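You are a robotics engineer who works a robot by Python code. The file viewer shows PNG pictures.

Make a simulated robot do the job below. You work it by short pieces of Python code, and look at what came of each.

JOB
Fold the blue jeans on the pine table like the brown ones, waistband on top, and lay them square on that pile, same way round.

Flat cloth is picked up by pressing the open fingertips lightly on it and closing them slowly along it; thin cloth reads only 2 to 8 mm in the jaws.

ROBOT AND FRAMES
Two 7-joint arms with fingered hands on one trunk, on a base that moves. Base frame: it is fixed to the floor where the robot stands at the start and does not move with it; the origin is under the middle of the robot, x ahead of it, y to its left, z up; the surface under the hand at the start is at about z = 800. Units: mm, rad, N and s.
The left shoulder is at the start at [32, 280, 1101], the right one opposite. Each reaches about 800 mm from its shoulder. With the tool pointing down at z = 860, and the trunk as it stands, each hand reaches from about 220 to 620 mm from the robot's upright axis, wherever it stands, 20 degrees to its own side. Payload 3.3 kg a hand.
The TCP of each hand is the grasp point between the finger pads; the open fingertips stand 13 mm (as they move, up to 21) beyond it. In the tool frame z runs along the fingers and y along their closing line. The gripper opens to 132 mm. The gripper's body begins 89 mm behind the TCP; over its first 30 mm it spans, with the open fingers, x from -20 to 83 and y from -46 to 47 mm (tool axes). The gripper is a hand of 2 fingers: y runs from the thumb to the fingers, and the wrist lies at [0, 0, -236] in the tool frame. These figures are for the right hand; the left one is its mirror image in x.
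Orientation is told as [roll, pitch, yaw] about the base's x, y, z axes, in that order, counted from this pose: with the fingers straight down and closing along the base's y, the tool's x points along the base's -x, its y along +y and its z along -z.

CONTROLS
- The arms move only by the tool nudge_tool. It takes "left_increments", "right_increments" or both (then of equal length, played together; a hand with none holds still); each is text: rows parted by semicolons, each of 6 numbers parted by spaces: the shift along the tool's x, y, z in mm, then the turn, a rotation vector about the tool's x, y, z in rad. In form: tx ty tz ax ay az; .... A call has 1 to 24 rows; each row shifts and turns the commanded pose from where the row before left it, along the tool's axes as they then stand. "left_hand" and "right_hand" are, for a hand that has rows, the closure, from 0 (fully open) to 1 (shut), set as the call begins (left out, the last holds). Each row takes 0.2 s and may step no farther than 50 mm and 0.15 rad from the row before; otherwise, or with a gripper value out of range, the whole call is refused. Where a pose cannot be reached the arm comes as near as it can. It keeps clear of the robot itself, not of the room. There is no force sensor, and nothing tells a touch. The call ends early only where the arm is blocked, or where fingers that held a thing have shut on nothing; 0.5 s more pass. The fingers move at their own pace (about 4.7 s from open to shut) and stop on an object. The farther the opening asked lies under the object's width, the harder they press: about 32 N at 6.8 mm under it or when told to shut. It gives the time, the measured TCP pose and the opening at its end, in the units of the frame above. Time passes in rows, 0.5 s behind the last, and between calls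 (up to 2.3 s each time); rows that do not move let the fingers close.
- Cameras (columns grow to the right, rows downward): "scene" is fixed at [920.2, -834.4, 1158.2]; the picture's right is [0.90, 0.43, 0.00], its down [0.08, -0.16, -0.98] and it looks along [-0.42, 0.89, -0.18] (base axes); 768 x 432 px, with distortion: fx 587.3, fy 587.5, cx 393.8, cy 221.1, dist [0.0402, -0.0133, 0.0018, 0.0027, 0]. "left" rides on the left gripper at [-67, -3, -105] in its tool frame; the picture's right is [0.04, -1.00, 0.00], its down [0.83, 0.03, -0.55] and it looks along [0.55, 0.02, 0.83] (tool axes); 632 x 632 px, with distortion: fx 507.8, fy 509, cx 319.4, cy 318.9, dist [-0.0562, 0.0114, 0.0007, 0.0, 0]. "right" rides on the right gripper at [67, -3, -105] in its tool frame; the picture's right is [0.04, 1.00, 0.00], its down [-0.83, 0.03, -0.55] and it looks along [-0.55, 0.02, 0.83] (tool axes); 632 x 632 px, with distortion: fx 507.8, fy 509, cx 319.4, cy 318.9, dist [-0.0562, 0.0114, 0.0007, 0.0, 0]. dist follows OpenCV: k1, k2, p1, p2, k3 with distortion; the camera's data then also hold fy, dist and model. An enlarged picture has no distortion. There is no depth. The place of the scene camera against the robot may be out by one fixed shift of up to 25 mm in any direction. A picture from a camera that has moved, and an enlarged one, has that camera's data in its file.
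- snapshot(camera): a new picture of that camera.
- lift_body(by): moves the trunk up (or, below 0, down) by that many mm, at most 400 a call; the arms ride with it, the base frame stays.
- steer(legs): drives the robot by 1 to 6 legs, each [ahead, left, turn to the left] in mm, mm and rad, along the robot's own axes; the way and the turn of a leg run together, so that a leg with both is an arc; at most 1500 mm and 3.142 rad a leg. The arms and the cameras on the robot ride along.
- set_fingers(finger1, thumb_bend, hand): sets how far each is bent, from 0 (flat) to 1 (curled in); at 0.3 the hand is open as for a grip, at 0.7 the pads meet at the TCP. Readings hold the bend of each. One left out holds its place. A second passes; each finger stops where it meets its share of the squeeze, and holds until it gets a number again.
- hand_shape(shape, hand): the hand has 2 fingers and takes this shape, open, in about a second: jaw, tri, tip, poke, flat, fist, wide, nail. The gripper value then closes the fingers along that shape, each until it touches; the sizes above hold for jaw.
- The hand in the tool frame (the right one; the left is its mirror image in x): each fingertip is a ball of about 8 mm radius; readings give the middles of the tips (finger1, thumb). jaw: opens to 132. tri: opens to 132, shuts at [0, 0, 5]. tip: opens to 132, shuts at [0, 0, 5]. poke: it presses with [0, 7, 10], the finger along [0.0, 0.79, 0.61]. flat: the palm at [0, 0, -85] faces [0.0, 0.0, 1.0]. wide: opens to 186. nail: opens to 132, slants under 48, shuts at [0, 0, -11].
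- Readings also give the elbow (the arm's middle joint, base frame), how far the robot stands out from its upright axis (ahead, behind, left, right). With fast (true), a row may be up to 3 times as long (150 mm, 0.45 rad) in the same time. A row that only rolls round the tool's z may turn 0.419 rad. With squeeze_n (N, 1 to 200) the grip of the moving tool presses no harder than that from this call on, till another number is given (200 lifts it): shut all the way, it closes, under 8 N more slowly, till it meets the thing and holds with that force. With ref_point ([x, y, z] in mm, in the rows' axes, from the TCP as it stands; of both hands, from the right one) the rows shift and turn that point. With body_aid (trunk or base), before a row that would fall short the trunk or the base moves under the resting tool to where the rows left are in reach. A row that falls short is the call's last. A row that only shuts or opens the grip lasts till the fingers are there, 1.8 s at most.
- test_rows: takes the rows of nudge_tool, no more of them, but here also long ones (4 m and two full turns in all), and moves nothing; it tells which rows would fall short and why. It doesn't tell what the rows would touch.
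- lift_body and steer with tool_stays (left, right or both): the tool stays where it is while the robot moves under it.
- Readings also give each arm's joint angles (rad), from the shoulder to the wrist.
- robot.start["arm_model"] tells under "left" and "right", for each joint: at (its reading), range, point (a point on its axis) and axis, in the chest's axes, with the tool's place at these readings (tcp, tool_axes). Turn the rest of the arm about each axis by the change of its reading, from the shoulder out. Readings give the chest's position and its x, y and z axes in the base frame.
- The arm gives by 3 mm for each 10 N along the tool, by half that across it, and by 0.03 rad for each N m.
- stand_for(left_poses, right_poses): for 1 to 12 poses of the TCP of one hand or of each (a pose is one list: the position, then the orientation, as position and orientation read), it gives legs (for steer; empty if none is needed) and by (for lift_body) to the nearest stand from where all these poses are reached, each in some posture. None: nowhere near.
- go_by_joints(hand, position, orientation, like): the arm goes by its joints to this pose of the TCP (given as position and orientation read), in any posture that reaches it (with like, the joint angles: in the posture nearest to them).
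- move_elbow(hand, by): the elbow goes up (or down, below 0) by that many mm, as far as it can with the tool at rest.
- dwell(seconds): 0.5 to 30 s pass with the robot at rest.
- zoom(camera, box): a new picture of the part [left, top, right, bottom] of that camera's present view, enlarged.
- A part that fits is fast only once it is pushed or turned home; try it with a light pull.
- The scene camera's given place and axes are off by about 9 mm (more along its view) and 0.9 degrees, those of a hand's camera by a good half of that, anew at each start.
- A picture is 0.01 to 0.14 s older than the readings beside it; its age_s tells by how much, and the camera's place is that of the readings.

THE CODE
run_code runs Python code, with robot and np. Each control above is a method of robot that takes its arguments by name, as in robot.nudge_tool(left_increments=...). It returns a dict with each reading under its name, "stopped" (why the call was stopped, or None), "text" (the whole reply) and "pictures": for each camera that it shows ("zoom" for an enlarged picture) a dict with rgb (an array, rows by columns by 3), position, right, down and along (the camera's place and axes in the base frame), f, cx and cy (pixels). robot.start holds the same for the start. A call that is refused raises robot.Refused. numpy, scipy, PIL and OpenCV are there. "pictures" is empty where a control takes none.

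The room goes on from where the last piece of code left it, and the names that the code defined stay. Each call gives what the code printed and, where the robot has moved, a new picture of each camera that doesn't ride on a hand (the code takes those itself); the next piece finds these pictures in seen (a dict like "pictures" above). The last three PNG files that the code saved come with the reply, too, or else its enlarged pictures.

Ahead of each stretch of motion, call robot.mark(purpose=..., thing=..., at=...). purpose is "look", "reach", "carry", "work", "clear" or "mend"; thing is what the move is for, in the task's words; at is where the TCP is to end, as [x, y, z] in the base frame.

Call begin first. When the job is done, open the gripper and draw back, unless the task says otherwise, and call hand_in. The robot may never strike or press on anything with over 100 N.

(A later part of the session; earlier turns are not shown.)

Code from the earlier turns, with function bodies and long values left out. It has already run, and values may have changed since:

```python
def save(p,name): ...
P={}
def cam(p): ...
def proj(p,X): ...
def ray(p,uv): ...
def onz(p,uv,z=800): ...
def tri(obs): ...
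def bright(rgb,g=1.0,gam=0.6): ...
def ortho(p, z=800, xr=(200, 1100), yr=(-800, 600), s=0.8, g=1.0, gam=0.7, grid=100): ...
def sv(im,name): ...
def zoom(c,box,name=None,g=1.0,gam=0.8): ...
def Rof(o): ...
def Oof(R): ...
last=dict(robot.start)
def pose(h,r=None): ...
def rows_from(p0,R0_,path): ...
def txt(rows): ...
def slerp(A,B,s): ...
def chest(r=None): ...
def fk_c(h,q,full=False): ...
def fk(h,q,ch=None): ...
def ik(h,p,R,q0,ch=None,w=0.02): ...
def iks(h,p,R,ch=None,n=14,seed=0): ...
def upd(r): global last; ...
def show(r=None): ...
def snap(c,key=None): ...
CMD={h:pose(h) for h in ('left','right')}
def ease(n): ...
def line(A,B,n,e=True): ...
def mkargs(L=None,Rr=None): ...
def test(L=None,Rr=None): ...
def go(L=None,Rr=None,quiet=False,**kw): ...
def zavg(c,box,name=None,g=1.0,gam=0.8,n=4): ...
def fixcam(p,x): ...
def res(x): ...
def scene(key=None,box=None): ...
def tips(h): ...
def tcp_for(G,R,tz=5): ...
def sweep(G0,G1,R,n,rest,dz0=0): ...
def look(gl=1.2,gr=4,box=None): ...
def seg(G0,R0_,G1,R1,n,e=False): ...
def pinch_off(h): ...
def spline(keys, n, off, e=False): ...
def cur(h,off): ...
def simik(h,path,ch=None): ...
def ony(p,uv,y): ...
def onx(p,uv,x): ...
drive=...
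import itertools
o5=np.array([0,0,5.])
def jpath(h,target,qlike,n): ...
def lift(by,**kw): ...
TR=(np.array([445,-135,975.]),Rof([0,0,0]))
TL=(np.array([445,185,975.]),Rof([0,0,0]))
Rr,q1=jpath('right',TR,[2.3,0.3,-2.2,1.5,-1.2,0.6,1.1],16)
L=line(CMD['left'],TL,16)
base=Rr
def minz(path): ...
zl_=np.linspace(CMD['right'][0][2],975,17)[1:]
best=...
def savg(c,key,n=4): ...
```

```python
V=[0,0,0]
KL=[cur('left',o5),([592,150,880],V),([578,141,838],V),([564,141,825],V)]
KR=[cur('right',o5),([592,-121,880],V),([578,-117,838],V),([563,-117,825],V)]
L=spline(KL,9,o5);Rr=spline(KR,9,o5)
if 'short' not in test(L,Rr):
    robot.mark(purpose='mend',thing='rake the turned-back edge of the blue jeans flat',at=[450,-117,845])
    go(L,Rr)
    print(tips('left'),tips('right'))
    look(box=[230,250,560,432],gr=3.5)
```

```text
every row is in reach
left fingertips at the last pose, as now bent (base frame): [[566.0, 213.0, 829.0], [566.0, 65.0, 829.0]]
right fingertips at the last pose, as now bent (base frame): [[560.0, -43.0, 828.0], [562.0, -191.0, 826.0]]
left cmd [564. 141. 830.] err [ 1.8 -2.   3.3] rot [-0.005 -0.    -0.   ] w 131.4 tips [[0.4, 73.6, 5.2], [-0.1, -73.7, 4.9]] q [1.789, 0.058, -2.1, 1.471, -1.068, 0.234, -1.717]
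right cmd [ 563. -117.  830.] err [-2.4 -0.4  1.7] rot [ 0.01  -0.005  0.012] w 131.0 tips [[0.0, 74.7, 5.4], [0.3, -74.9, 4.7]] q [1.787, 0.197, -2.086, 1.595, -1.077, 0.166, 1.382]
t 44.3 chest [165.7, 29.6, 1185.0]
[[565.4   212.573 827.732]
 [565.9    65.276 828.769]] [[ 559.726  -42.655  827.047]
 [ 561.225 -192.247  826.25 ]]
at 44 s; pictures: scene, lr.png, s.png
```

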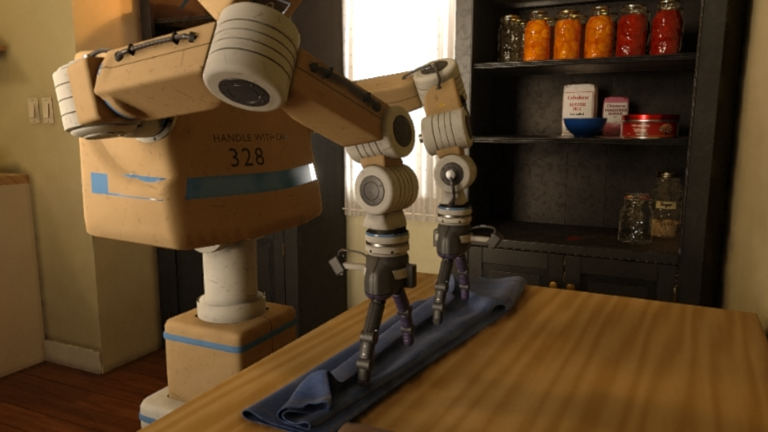

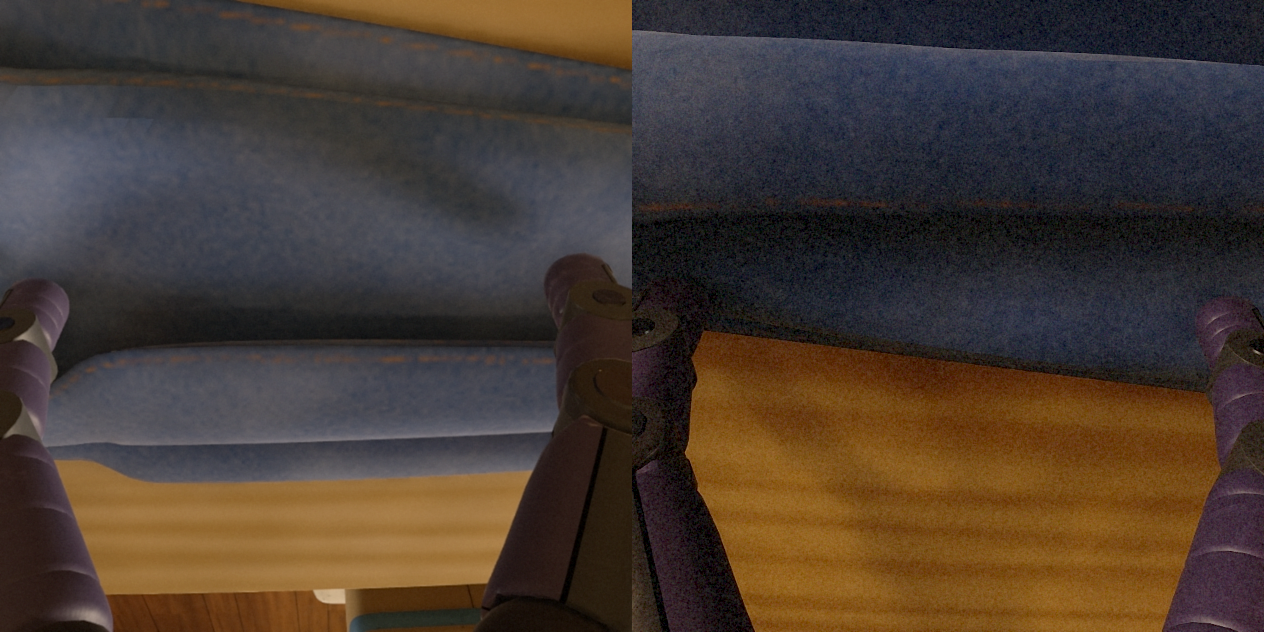

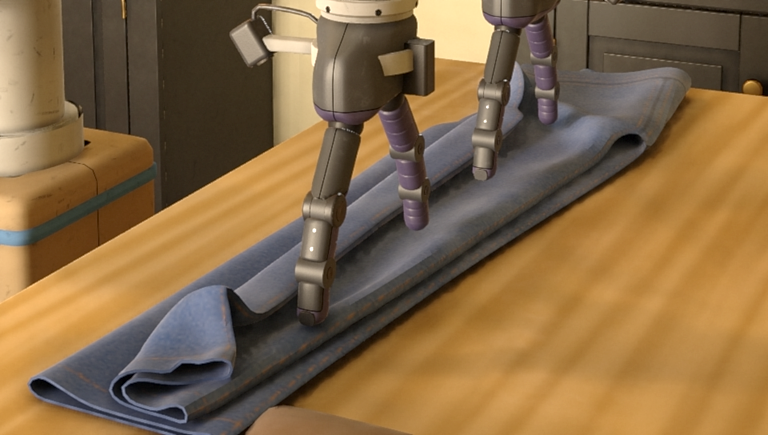

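```python
for z in (815,820,825,830,835):
    print(z,'L',onz(P['l7'],[[400,240]],z)[0].round(1),onz(P['L'],[[330,340]],z)[0].round(1),'R',onz(P['r6'],[[330,310]],z)[0].round(1),onz(P['R'],[[330,215]],z)[0].round(1))
KL=[cur('left',o5),([548,141,818],V),([525,141,818],V),([500,141,821],V)]
KR=[cur('right',o5),([548,-117,819],V),([525,-117,818],V),([500,-118,821],V)]
go(spline(KL,7,o5),spline(KR,7,o5))
look(box=[230,250,560,432],gr=3.5)
```

```text
815 L [541.2 140.7 815. ] [541.8 137.3 815. ] R [ 547.6 -123.   815. ] [ 543.2 -115.   815. ]
820 L [543.5 141.5 820. ] [545.4 137.3 820. ] R [ 544.4 -123.4  820. ] [ 541.2 -115.3  820. ]
825 L [545.9 142.4 825. ] [549.1 137.3 825. ] R [ 541.1 -123.7  825. ] [ 539.2 -115.5  825. ]
830 L [548.2 143.2 830. ] [552.7 137.3 830. ] R [ 537.9 -124.   830. ] [ 537.1 -115.8  830. ]
835 L [550.5 144.  835. ] [556.3 137.4 835. ] R [ 534.7 -124.3  835. ] [ 535.1 -116.1  835. ]
left cmd [500. 141. 826.] err [ 2.  -2.7  3.5] rot [-0.005  0.     0.   ] w 131.4 tips [[0.4, 73.6, 5.2], [-0.1, -73.7, 4.9]] q [1.782, 0.117, -2.039, 1.789, -1.094, 0.08, -1.492]
right cmd [ 500. -118.  826.] err [-1.8 -1.   1.8] rot [ 0.01  -0.005  0.005] w 131.0 tips [[0.0, 74.7, 5.4], [0.3, -74.9, 4.7]] q [1.773, 0.262, -2.037, 1.901, -1.11, 0.017, 1.602]
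t 46.2 chest [165.2, 29.5, 1185.0]
at 47 s; pictures: scene, lr.png, s.png
```

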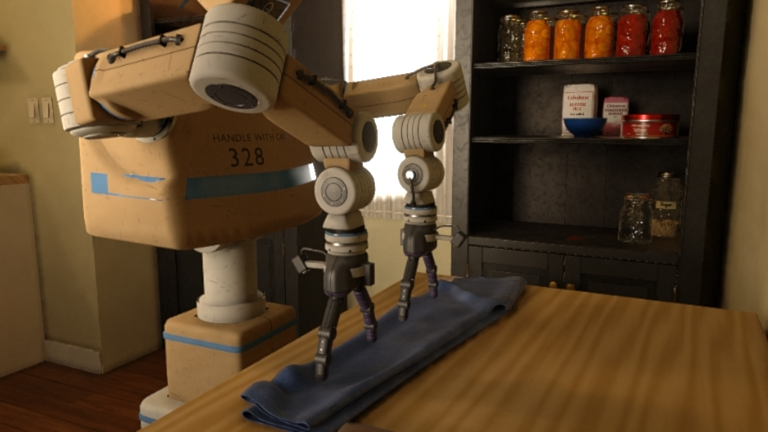

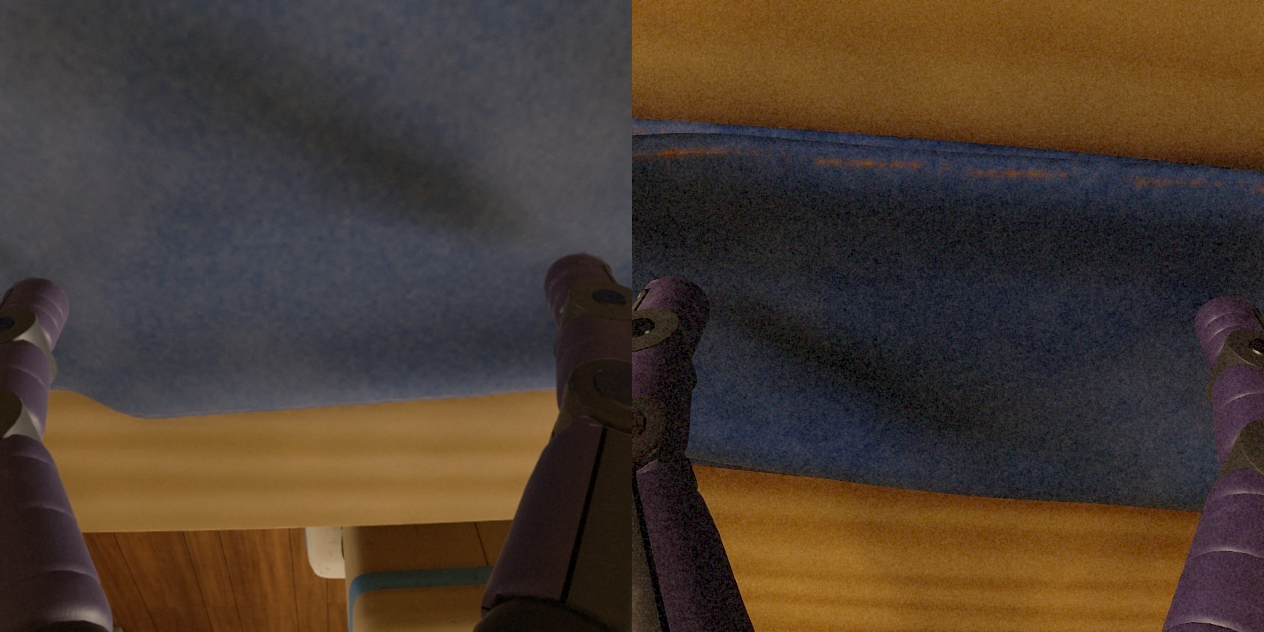

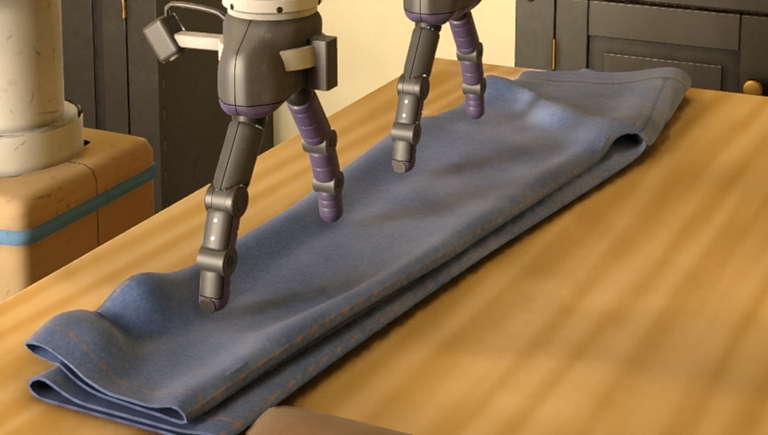

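```python
KL=[cur('left',o5),([510,160,875],V),([565,235,935],V),([600,290,955],V)]
KR=[cur('right',o5),([502,-135,868],V),([508,-215,890],[0.04,0,0]),([512,-282,872],[0.08,0,0])]
L=spline(KL,12,o5);Rr=spline(KR,12,o5)
if 'short' not in test(L,Rr):
    robot.mark(purpose='reach',thing='hems of the blue jeans',at=[512,-282,815])
    go(L,Rr,left_hand=0.55,right_hand=0.6)
    savg('right','r8');snap('left','l8')
    sv(np.concatenate([bright(P['l8']['rgb'],1.3,0.8),bright(P['r8']['rgb'],3,0.75)],1),'lr.png')
    sv(ortho(P['r8'],z=812,g=3,xr=(430,680),yr=(-400,-150),s=3.2,grid=20),'o_r.png')
    p=scene('S',[230,330,410,432]);sv(bright(p['rgb'],1.6,0.8),'s.png')
    print(tips('right'))
```

```text
every row is in reach
left fingertips at the last pose, as now bent (base frame): [[601.0, 363.0, 958.0], [601.0, 215.0, 959.0]]
right fingertips at the last pose, as now bent (base frame): [[510.0, -209.0, 879.0], [512.0, -357.0, 866.0]]
left cmd [600. 290. 960.] err [ 0.9 -1.7  3.1] rot [-0.003 -0.    -0.   ] w 59.4 tips [[-0.1, 37.5, 5.3], [0.2, -37.8, 5.5]] q [2.117, 0.424, -2.152, 1.532, -1.232, 0.48, -2.089]
right cmd [ 512.  -282.4  877. ] err [-1.  -1.6  0.2] rot [0.009 0.    0.007] w 52.2 tips [[-0.3, 34.6, 5.0], [0.0, -34.4, 4.6]] q [1.981, 0.859, -2.142, 2.002, -1.138, 0.148, 1.098]
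t 49.5 chest [165.1, 29.3, 1185.6]
[[ 511.056 -249.091  875.295]
 [ 511.237 -317.854  869.561]]
at 50 s; pictures: scene, lr.png, o_r.png, s.png
```

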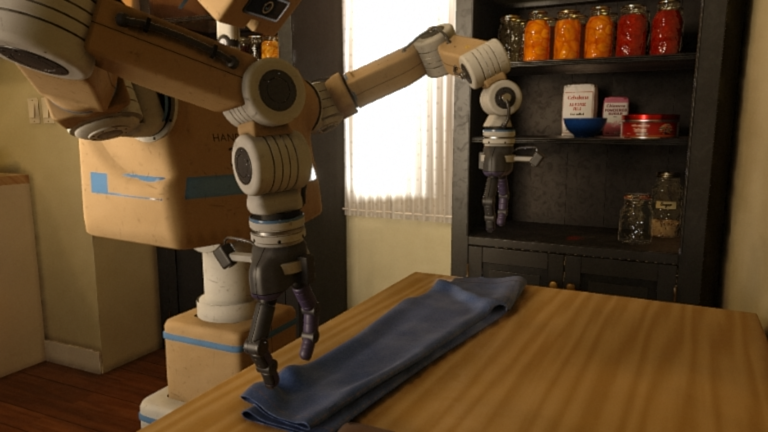

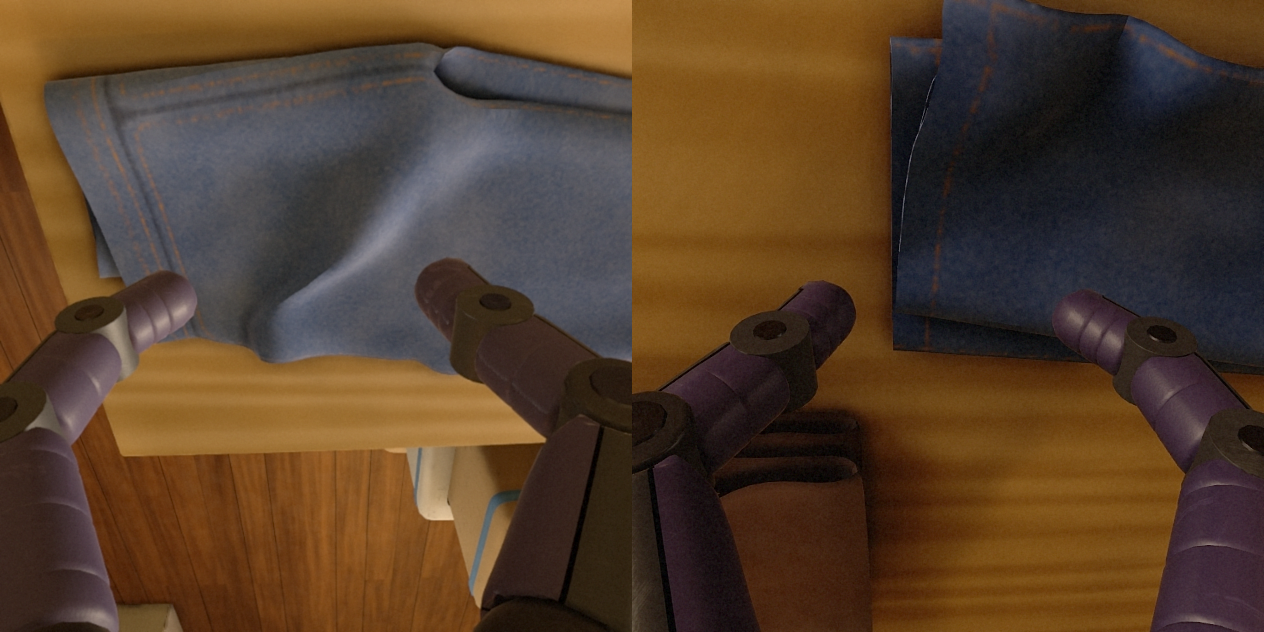

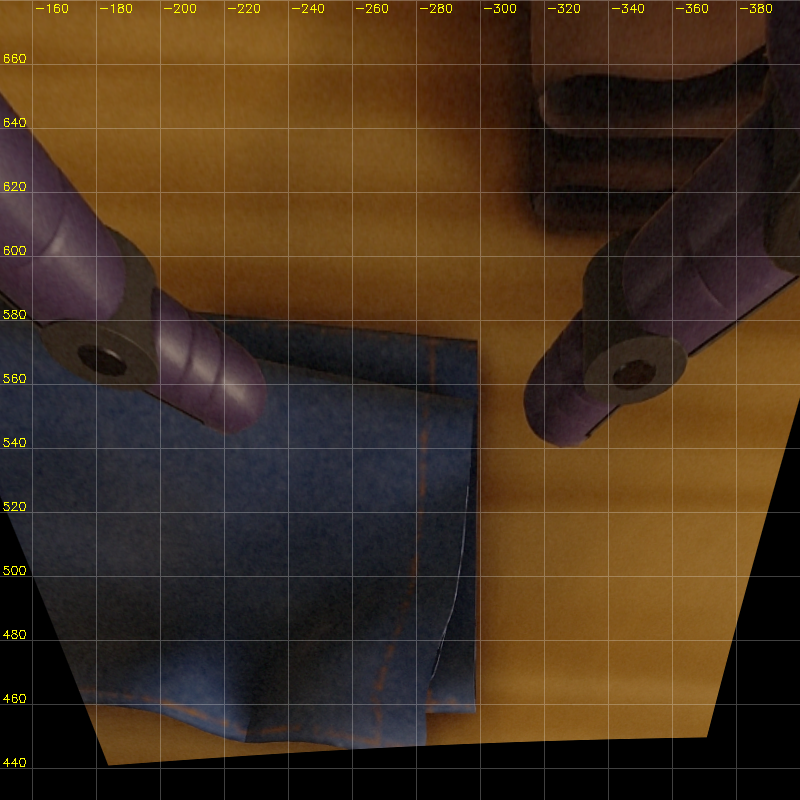

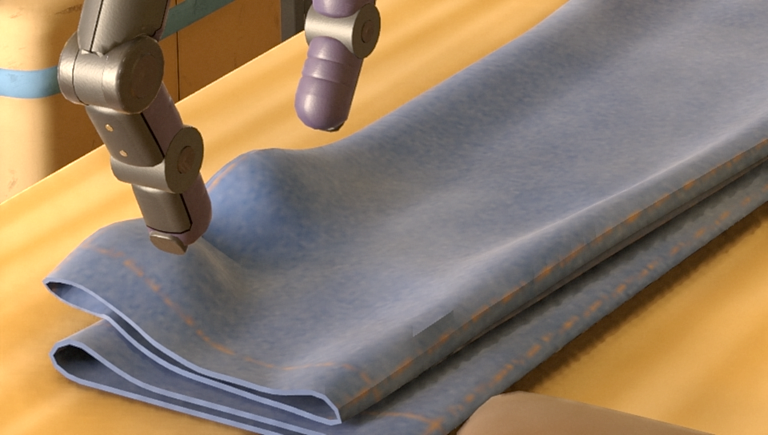

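```python
RR=Rof([0.07,0,0]);GR=np.array([514,-278,810.])
Rr=line(CMD['right'],(tcp_for(GR,RR),RR),6)
go(None,Rr)
print(tips('right'))
p=scene('S',[230,330,410,432]);sv(bright(p['rgb'],1.6,0.8),'s.png')
sv(bright(savg('right','R')['rgb'],3,0.75),'r.png')
```

```text
right cmd [ 514.  -278.3  815. ] err [-0.9 -1.   1.6] rot [ 0.01  -0.005  0.007] w 52.7 tips [[-0.3, 34.6, 5.0], [0.0, -35.4, 4.4]] q [1.801, 0.81, -2.164, 1.918, -1.031, 0.016, 1.056]
t 51.2 chest [164.6, 29.5, 1185.7]
[[ 513.167 -244.41   814.383]
 [ 513.381 -314.234  809.385]]
at 51 s; pictures: scene, s.png, r.png
```

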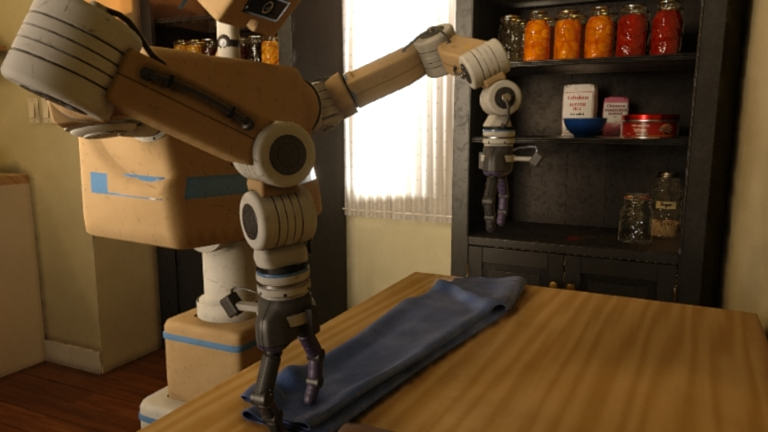

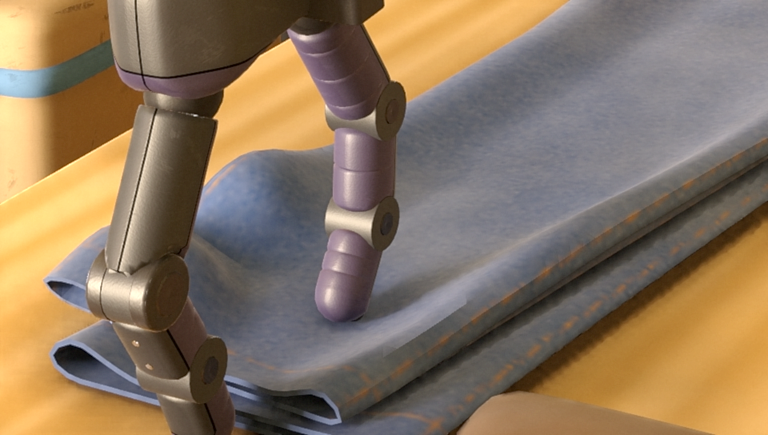

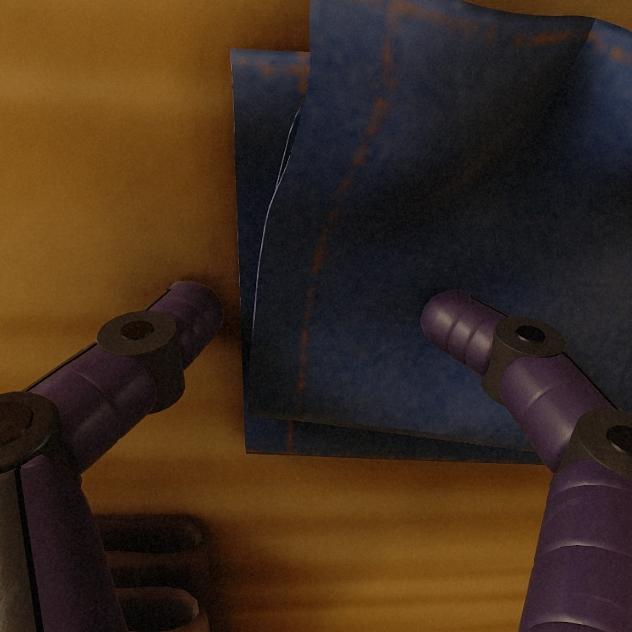

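```python
robot.mark(purpose='work',thing='pinch both hems of the blue jeans',at=[514,-253,814])
G0=GR+[0,0,-1.5];G1=GR+[0,25,-0.5]
go(None,sweep(G0,G1,RR,9,3),right_hand=1)
print(tips('right'))
p=scene('S',[230,330,410,432]);sv(bright(p['rgb'],1.6,0.8),'s.png')
sv(bright(savg('right','R')['rgb'],3,0.75),'r.png')
```

```text
right cmd [ 514.  -253.3  814.5] err [-0.5  0.2  1.9] rot [ 0.01  -0.007  0.007] w 4.5 tips [[-0.3, 8.9, 4.5], [1.0, -8.8, 3.7]] q [1.782, 0.733, -2.155, 1.927, -1.014, -0.002, 1.14]
t 54.1 chest [164.6, 29.8, 1189.3]
[[ 513.762 -243.867  812.628]
 [ 512.59  -261.583  812.002]]
at 54 s; pictures: scene, s.png, r.png
```

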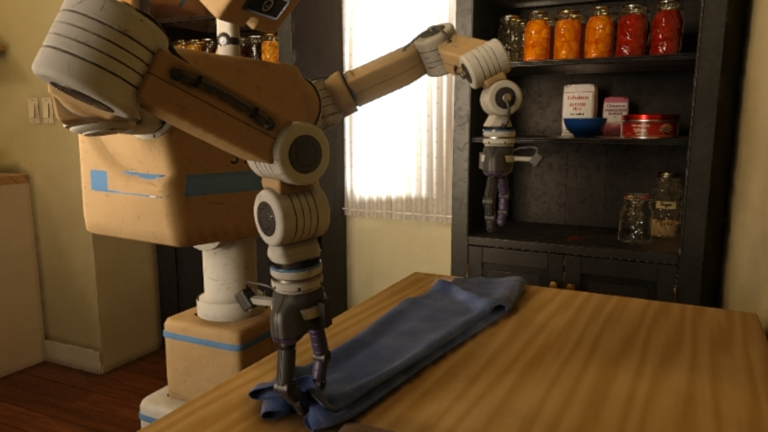

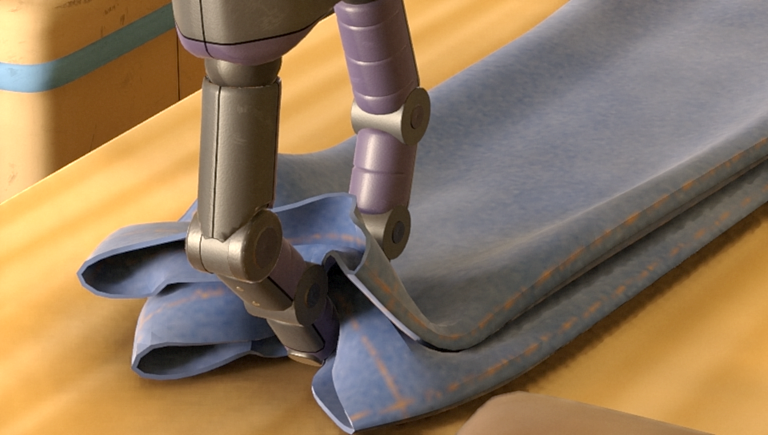

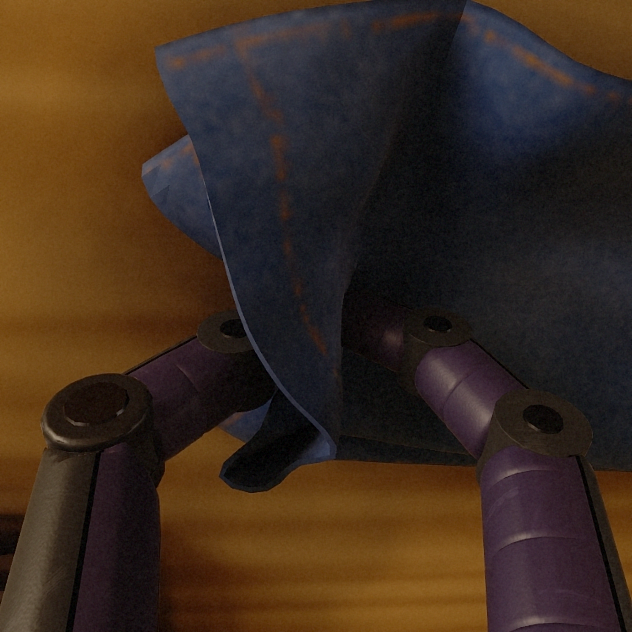

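```python
oR=pinch_off('right')
KR=[cur('right',oR),([514,-243,850],[0.03,0,0]),([514,-215,890],[-0.2,0,0]),([514,-170,918],[-0.55,0,0])]
Rr=spline(KR,9,oR,True)
if 'short' not in test(None,Rr):
    robot.mark(purpose='work',thing='fold the hems of the blue jeans up over the knees',at=[514,0,850])
    go(None,Rr)
    p=scene('S',[230,260,480,432]);sv(bright(p['rgb'],1.5,0.8),'s.png')
    sv(bright(savg('right','R')['rgb'],3,0.75),'r.png')
```

```text
every row is in reach
right fingertips at the last pose, as now bent (base frame): [[512.0, -163.0, 914.0], [512.0, -179.0, 924.0]]
right cmd [ 514.4 -167.9  921.5] err [-1.8 -0.7  1.2] rot [ 0.009 -0.002  0.01 ] w 4.1 tips [[0.7, 8.2, 3.6], [1.0, -8.8, 3.7]] q [2.129, -0.22, -2.288, 1.707, -1.278, 0.52, 1.641]
t 56.5 chest [165.5, 30.7, 1185.1]
at 57 s; pictures: scene, s.png, r.png
```

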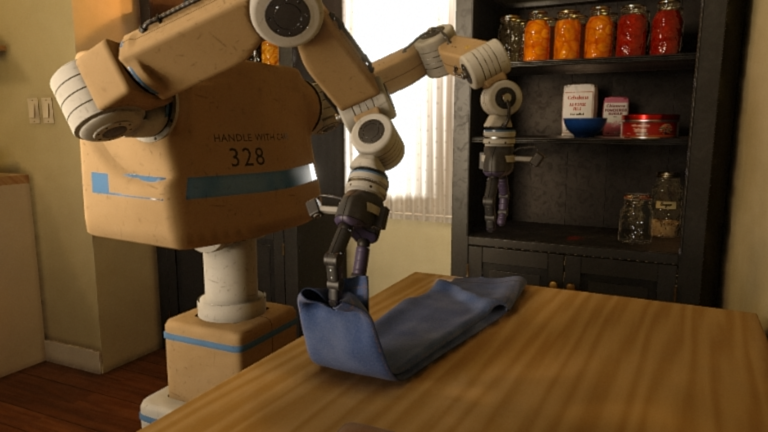

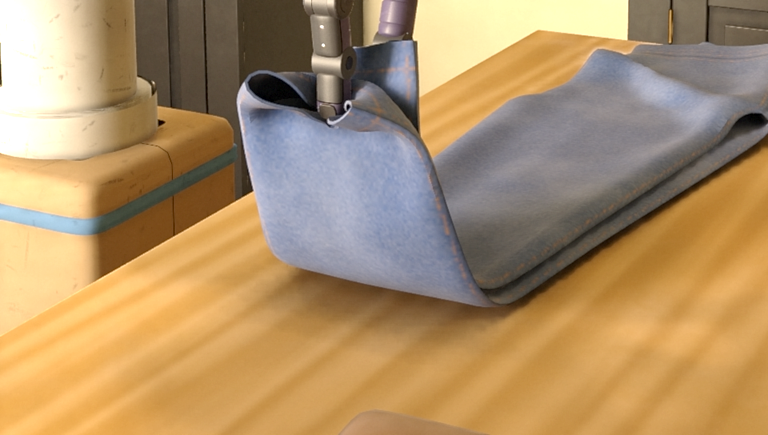

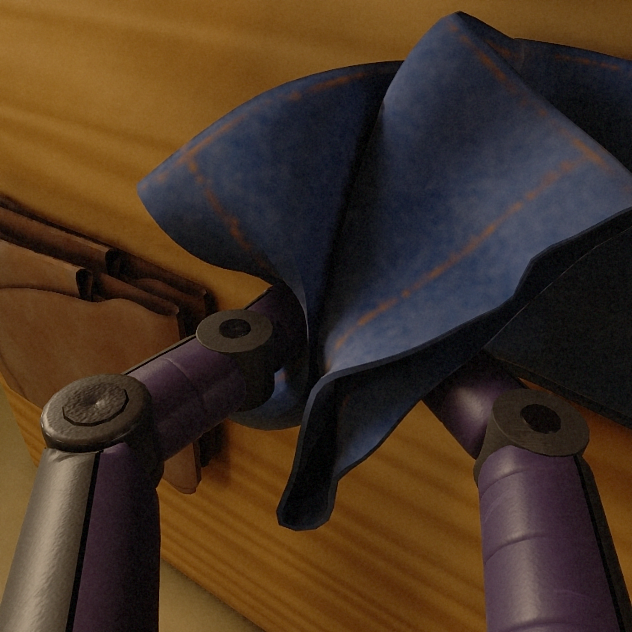

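```python
print(onx(P['S'],[[500,303],[480,290],[430,160]],590).round(),onx(P['S'],[[275,260],[240,90]],460).round())
print(onz(P['l8'],[[47,85],[100,275]],815).round(),onz(P['l8'],[[160,340]],825).round())
drive([[0,125,0]])
p=scene('S',[300,250,540,400]);sv(bright(p['rgb'],1.5,0.8),'s.png')
snap('left','l9');sv(ortho(P['l9'],z=815,g=1.3,xr=(440,700),yr=(220,500),s=3,grid=20),'o_l.png')
```

```text
[[ 590. -136.  812.]
 [ 590. -162.  829.]
 [ 590. -221.  917.]] [[ 460. -152.  817.]
 [ 460. -184.  923.]]
[[636. 414. 815.]
 [534. 416. 815.]] [[495. 387. 825.]]
None 58.9 [153.4, 155.7, 0.0] L [601.15  412.423 957.501] R [511.377 -47.245 919.624] 59.5 4.1
at 59 s; pictures: scene, s.png, o_l.png
```

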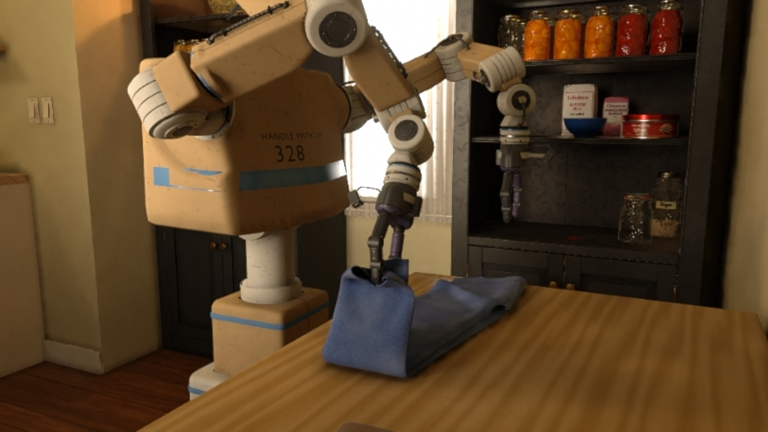

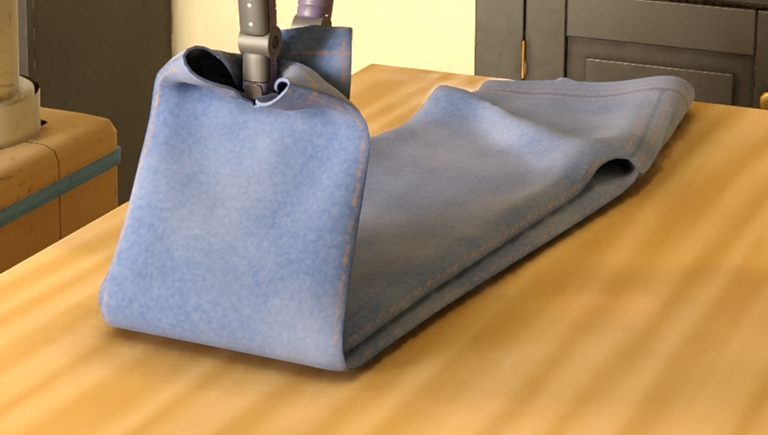

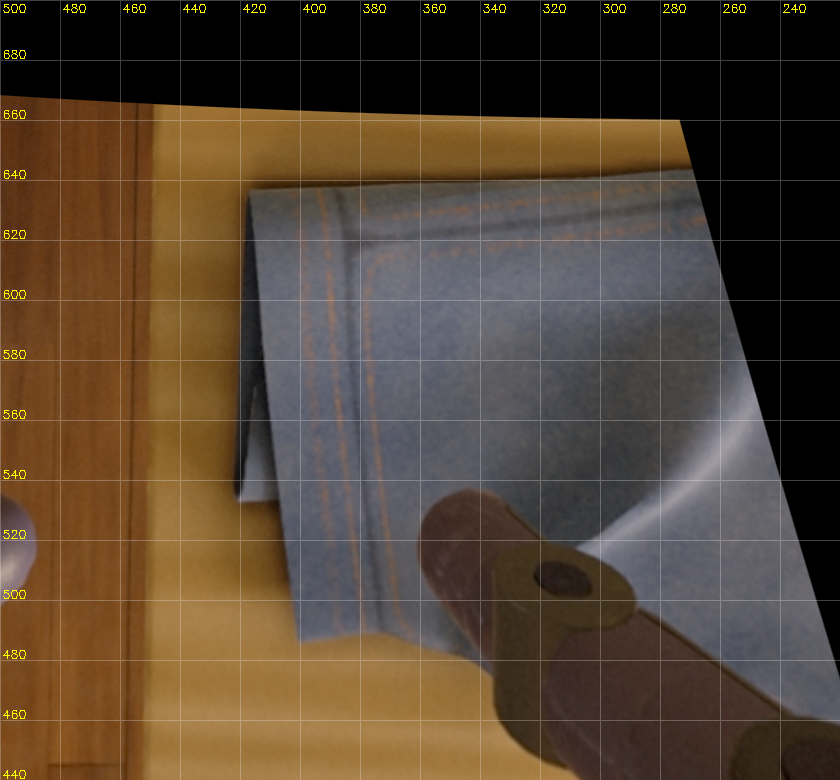

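```python
print('bend',onz(P['S'],[[345,362],[108,315]],810).round())
oR=pinch_off('right')
KR=[cur('right',oR),([513,-16,888],[-0.78,0,0]),([513,2,852],[-0.98,0,0])]
Rr=spline(KR,7,oR,True)
if 'short' not in test(None,Rr):
    go(None,Rr)
    print(tips('right'))
    p=scene('S',[300,250,540,400]);sv(bright(p['rgb'],1.5,0.8),'s.png')
    sv(bright(savg('right','R')['rgb'],3,0.75),'r.png')
```

```text
bend [[ 590. -116.  810.]
 [ 461. -118.  810.]]
right hand would fall short: row 1, 2, 3, 4, 5, 6, 7 (row 1: the arm would meet the robot's body; short by 4.0 mm and 0.017 rad; no clear posture reaches the last pose from here; it does with the base 0.0 mm ahead and 200.0 to the left and the trunk moved by -150.0; it does with the tool turned by [0.524, 0.0, 0.0] rad about the base axes; with body_aid the robot looks for a place from which the rows are in reach)
right fingertips at the last pose, as now bent (base frame): [[511.0, 6.0, 846.0], [511.0, -4.0, 860.0]]
at 59 s; pictures: scene
```

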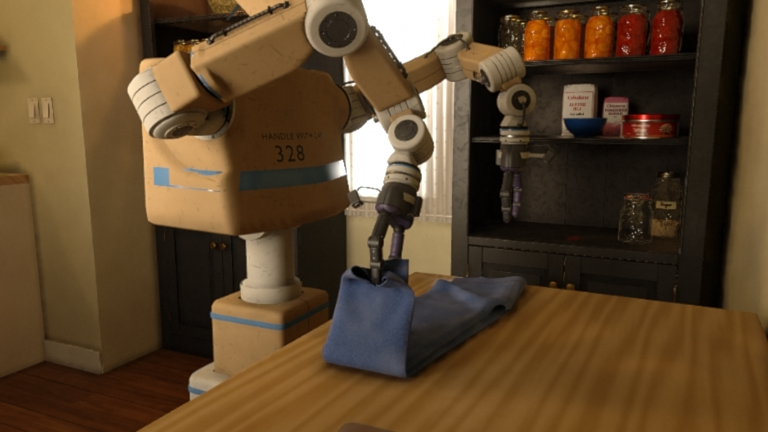

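```python
for rl,pt in itertools.product((-0.3,-0.45,-0.6,-0.75),(0,0.2,0.4)):
    KR=[cur('right',oR),([513,-18,886],[(rl-0.55)/2,pt/2,0]),([513,0,850],[rl,pt,0])]
    Rr=spline(KR,7,oR,True)
    t=robot.test_rows(**mkargs(None,Rr))['text'];print(rl,pt,t.split('\n')[0][:130])
c,C=chest()
for dy in (0,60,120,180):
  for dx in (0,-60):
    for rl in (-0.6,-0.9):
        R=Rof([rl,0,0]);q,e,a,m,pts=ik('right',np.array([513,0,850])-R@oR,R,last['right_joint angles'],(c+[dx,dy,0],C));print(dx,dy,rl,round(e,1),round(m,2),q.round(2))
```

```text
-0.3 0 every row is in reach
-0.3 0.2 every row is in reach
-0.3 0.4 every row is in reach
-0.45 0 every row is in reach
-0.45 0.2 right hand would fall short: row 6 (row 6: the arm would meet the robot's body; short by 10.0 mm and 0.035 rad; another posture of
-0.45 0.4 right hand would fall short: row 4, 5, 6, 7 (row 4: the arm would meet the robot's body; short by 6.0 mm and 0.035 rad; no clear p
-0.6 0 right hand would fall short: row 4, 5, 6, 7 (row 4: the arm would meet the robot's body; short by 13.0 mm and 0.0 rad; the last po
-0.6 0.2 right hand would fall short: row 3, 4, 5, 6, 7 (row 3: the arm would meet the robot's body; short by 7.0 mm and 0.017 rad; no clea
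-0.6 0.4 right hand would fall short: row 3, 4, 5, 6, 7 (row 3: the arm would meet the robot's body; short by 14.0 mm and 0.07 rad; no clea
-0.75 0 right hand would fall short: row 3, 4, 5, 6, 7 (row 3: the arm would meet the robot's body; short by 15.0 mm and 0.035 rad; no cle
-0.75 0.2 right hand would fall short: row 2, 3, 4, 5, 6, 7 (row 2: the arm would meet the robot's body; short by 11.0 mm and 0.035 rad; no 
-0.75 0.4 right hand would fall short: row 2, 3, 4, 5, 6, 7 (row 2: the arm would meet the robot's body; short by 12.0 mm and 0.052 rad; no 
0 0 -0.6 4.0 0.0 [ 1.79 -0.4  -2.29  1.3  -1.47  0.41  1.52]
0 0 -0.9 47.6 0.0 [ 1.81 -0.4  -2.36  1.43 -1.47  0.41  1.6 ]
-60 0 -0.6 14.1 0.0 [ 1.75 -0.4  -2.37  1.02 -1.47  0.42  1.27]
-60 0 -0.9 54.6 0.0 [ 1.77 -0.4  -2.44  1.2  -1.47  0.37  1.39]
0 60 -0.6 0.2 0.12 [ 1.88 -0.28 -2.39  1.54 -1.31  0.39  1.62]
0 60 -0.9 24.3 0.0 [ 1.78 -0.4  -2.47  1.42 -1.47  0.41  1.58]
-60 60 -0.6 0.4 0.07 [ 1.79 -0.34 -2.49  1.14 -1.37  0.47  1.31]
-60 60 -0.9 31.8 0.0 [ 1.73 -0.4  -2.56  1.16 -1.47  0.4   1.34]
0 120 -0.6 0.1 0.14 [ 1.91 -0.1  -2.42  1.71 -1.28  0.27  1.62]
0 120 -0.9 2.5 0.0 [ 1.75 -0.39 -2.57  1.42 -1.47  0.4   1.56]
-60 120 -0.6 0.1 0.1 [ 1.83 -0.14 -2.47  1.35 -1.33  0.33  1.33]
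-60 120 -0.9 13.4 0.0 [ 1.73 -0.32 -2.57  1.25 -1.47  0.34  1.36]
0 180 -0.6 0.0 0.1 [ 1.92  0.07 -2.47  1.82 -1.27  0.15  1.57]
0 180 -0.9 0.2 0.0 [ 1.75 -0.21 -2.57  1.56 -1.46  0.26  1.58]
-60 180 -0.6 0.1 0.09 [ 1.85  0.04 -2.48  1.47 -1.31  0.22  1.29]
-60 180 -0.9 6.3 0.0 [ 1.73 -0.17 -2.57  1.31 -1.47  0.22  1.33]
at 59 s; pictures: scene
```

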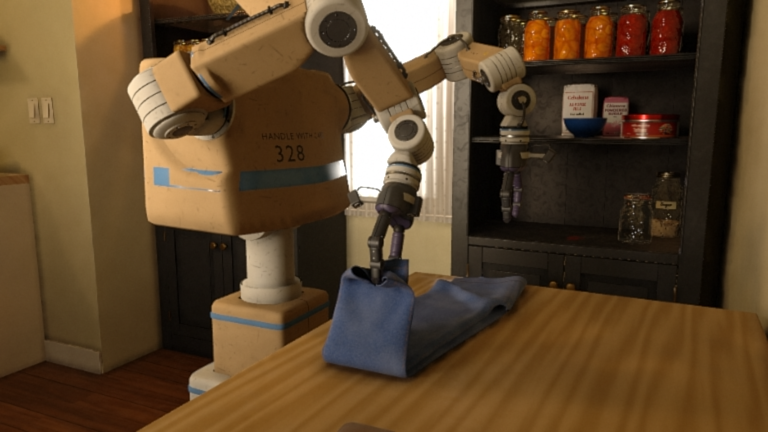

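```python
KR=[cur('right',oR),([513,-18,886],[-0.5,0,0]),([513,0,845],[-0.45,0,0])]
Rr=spline(KR,7,oR,True)
if 'short' not in test(None,Rr):
    robot.mark(purpose='work',thing='lay the hems of the blue jeans on the thighs',at=Rr[-1][0].round().tolist())
    go(None,Rr)
    print(tips('right'))
    p=scene('S',[300,250,540,400]);sv(bright(p['rgb'],1.5,0.8),'s.png')
    sv(bright(savg('right','R')['rgb'],3,0.75),'r.png')
```

```text
every row is in reach
right fingertips at the last pose, as now bent (base frame): [[511.0, 7.0, 843.0], [512.0, -9.0, 850.0]]
right cmd [513.8   1.9 848.2] err [-2.2 -0.5  1.8] rot [ 0.012 -0.004  0.007] w 4.1 tips [[0.7, 8.2, 3.6], [1.0, -8.8, 3.7]] q [1.908, -0.271, -2.278, 1.546, -1.243, 0.386, 1.672]
t 61.3 chest [165.4, 154.6, 1185.1]
[[510.886   7.294 843.259]
 [510.665  -8.145 850.378]]
at 61 s; pictures: scene, s.png, r.png
```

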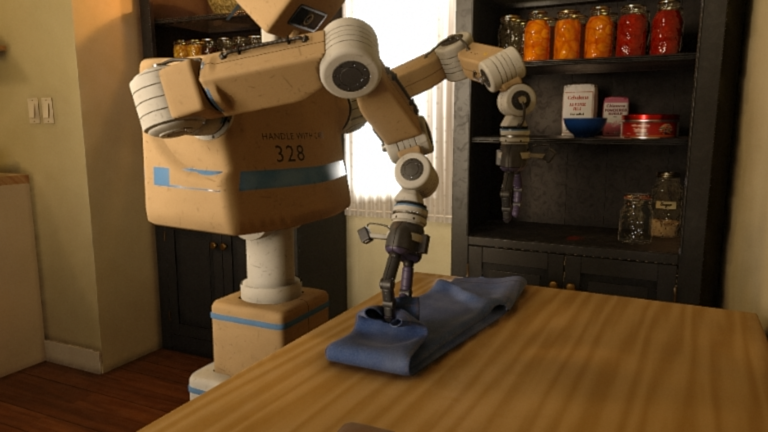

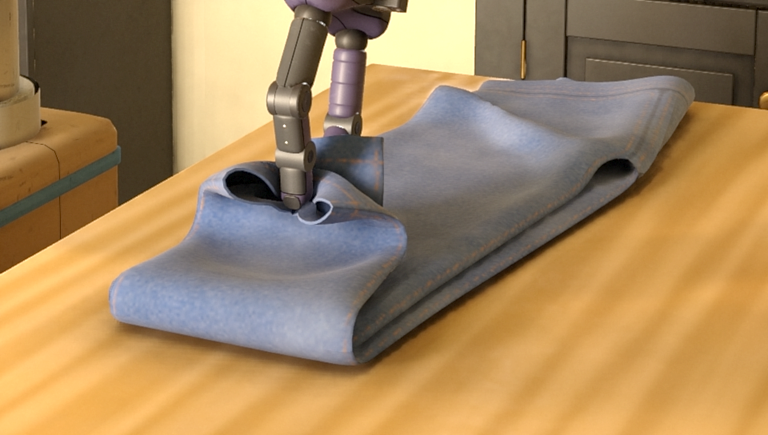

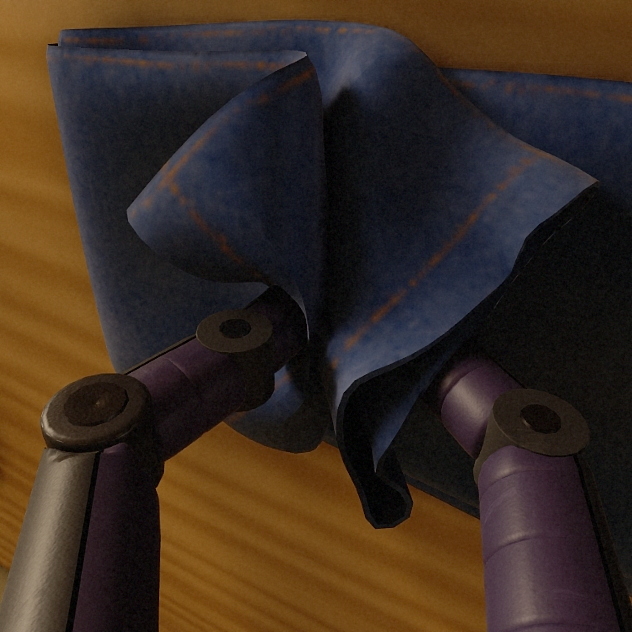

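```python
robot.mark(purpose='clear',thing='hems of the blue jeans',at=[513,0,848])
KR=[cur('right',o5),([513,-2,842],[-0.22,0,0])]
go(None,spline(KR,8,o5),right_hand=0.58)
print(tips('right'))
p=scene('S',[310,280,470,390]);sv(bright(p['rgb'],1.5,0.8),'s.png')
sv(bright(savg('right','R')['rgb'],3,0.75),'r.png')
```

```text
right cmd [513.   -0.9 846.9] err [-1.8 -1.2  1.3] rot [ 0.007 -0.003  0.011] w 55.8 tips [[0.8, 36.0, 4.9], [-0.3, -36.4, 5.2]] q [1.932, -0.009, -2.204, 1.765, -1.108, 0.236, 1.682]
t 63.3 chest [165.5, 154.0, 1185.1]
[[510.062  32.04  835.798]
 [511.896 -38.771 850.813]]
at 63 s; pictures: scene, s.png, r.png
```

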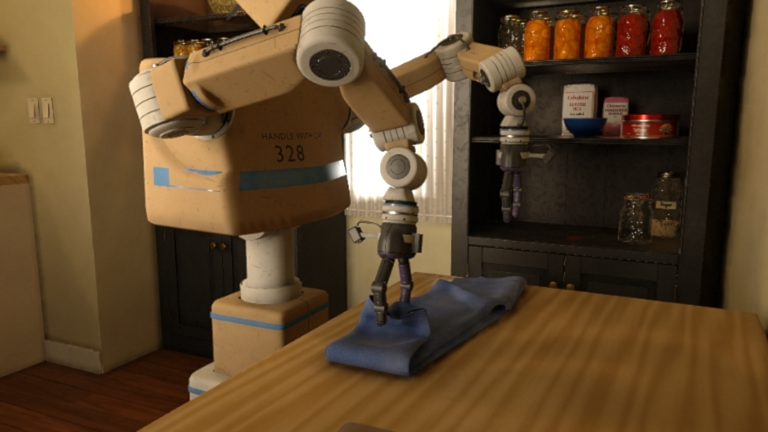

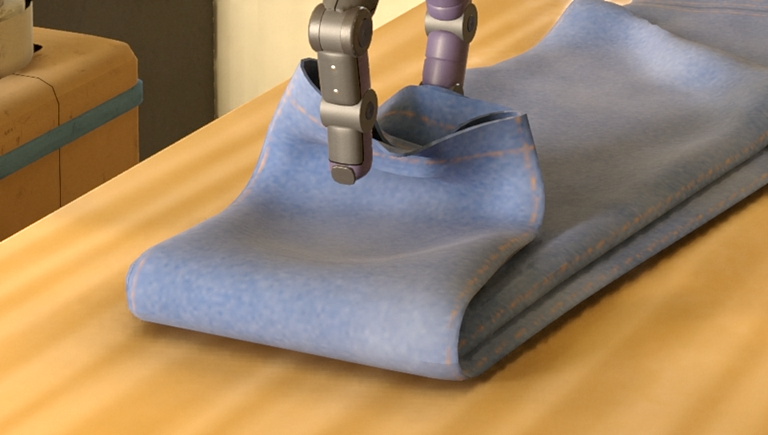

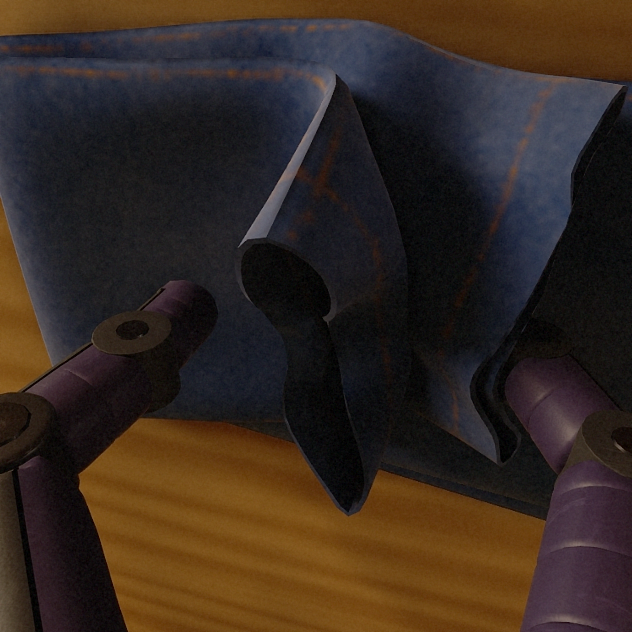

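```python
robot.mark(purpose='clear',thing='hems of the blue jeans, stroked flat on the way out',at=[515,105,900])
KR=[cur('right',o5),([513,28,838],[-0.05,0,0]),([513,62,835],[0.1,0,0]),([513,88,838],[0.18,0,0]),([515,100,895],[0.2,0,0])]
Rr=spline(KR,12,o5)
if 'short' not in test(None,Rr):
    go(None,Rr)
    p=scene('S',[310,260,540,400]);sv(bright(p['rgb'],1.5,0.8),'s.png')
    sv(bright(savg('right','R')['rgb'],3,0.75),'r.png')
    pl=zoom('left',[0,0,400,400],'l.png',1.4)
```

```text
every row is in reach
right fingertips at the last pose, as now bent (base frame): [[511.0, 134.0, 905.0], [512.0, 63.0, 890.0]]
right cmd [515.   99.  899.9] err [-3.8 -1.7  2.7] rot [0.006 0.    0.009] w 55.7 tips [[0.8, 36.0, 4.9], [-0.3, -36.4, 5.2]] q [1.972, 0.164, -2.014, 1.843, -0.899, 0.232, 1.7]
t 66.2 chest [165.3, 154.1, 1185.3]
at 66 s; pictures: scene, s.png, r.png, l.png
```

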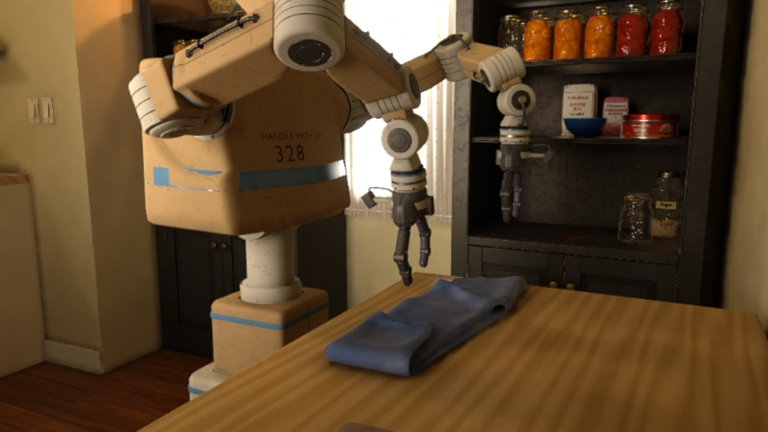

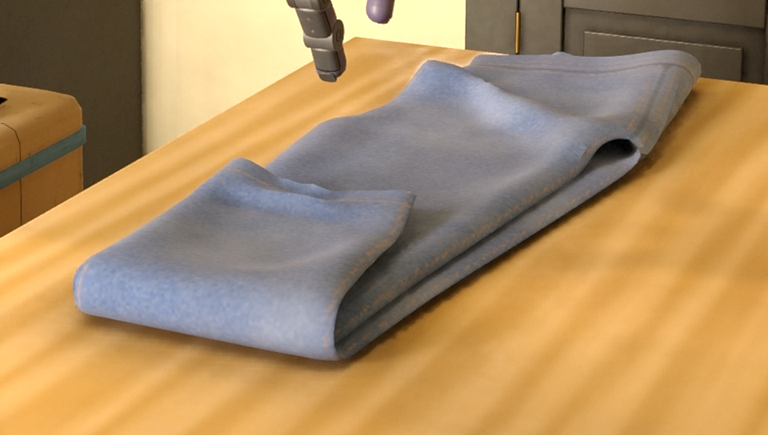

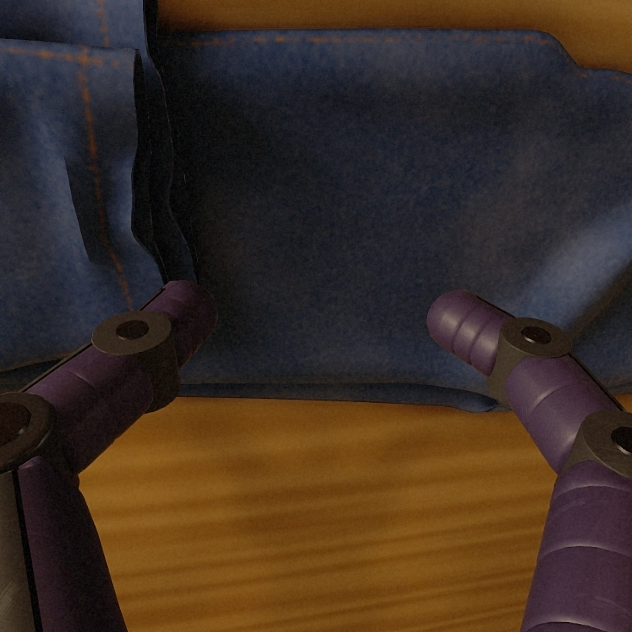

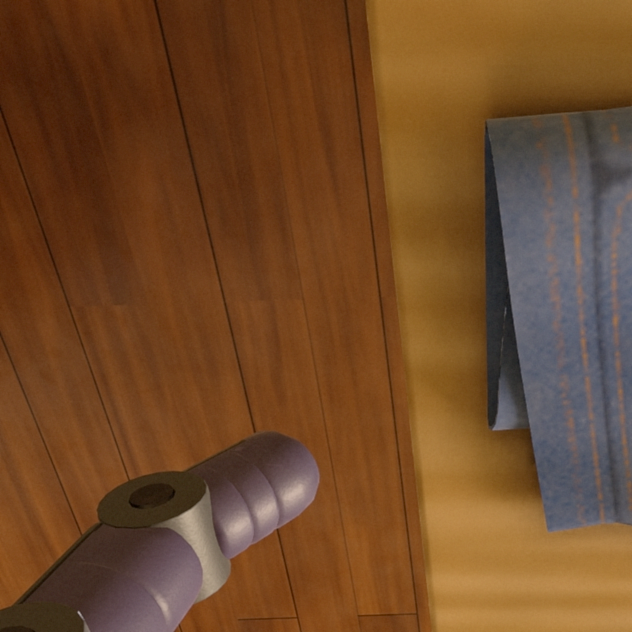

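```python
print('lower corner',tri([(P['l8'],[100,276]),(pl,[492,430])]))
print('fold corner',tri([(P['l8'],[46,84]),(pl,[486,121])]))
print('upper band seam end',tri([(P['l8'],[195,338]),(pl,[619,522])]))
print('upper corner',onz(pl,[[548,531]],815),onz(pl,[[548,531]],825))
print('hem fold',onz(P['S'],[[337,345],[78,295]],816).round(),'hems',onz(P['R'],[[135,52],[180,250]],828).round())
print('outer edge',onz(P['R'],[[200,33],[545,32],[580,68],[630,74]],815).round(), 'inner',onz(P['R'],[[200,397],[490,412]],810).round())
sv(ortho(P['l8'],z=815,g=1.3,xr=(430,700),yr=(120,470),s=3,grid=20),'o_l.png')
```

```text
lower corner (array([528.927, 420.948, 806.657]), [np.float64(0.399410916700913), np.float64(0.3994109167007978)])
fold corner (array([635.398, 417.212, 809.963]), [np.float64(0.015600203206073507), np.float64(0.015600203206070987)])
upper band seam end (array([484.905, 371.135, 809.663]), [np.float64(0.4671288581121193), np.float64(0.4671288581120103)])
upper corner [[486.079 400.456 815.   ]] [[493.212 400.875 825.   ]]
hem fold [[ 594. -115.  816.]
 [ 463. -118.  816.]] hems [[463.  54. 828.]
 [530.  61. 828.]]
outer edge [[458.  74. 815.]
 [453. 200. 815.]
 [464. 219. 815.]
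 [466. 243. 815.]] inner [[620.  62. 810.]
 [655. 231. 810.]]
at 66 s; pictures: o_l.png
```

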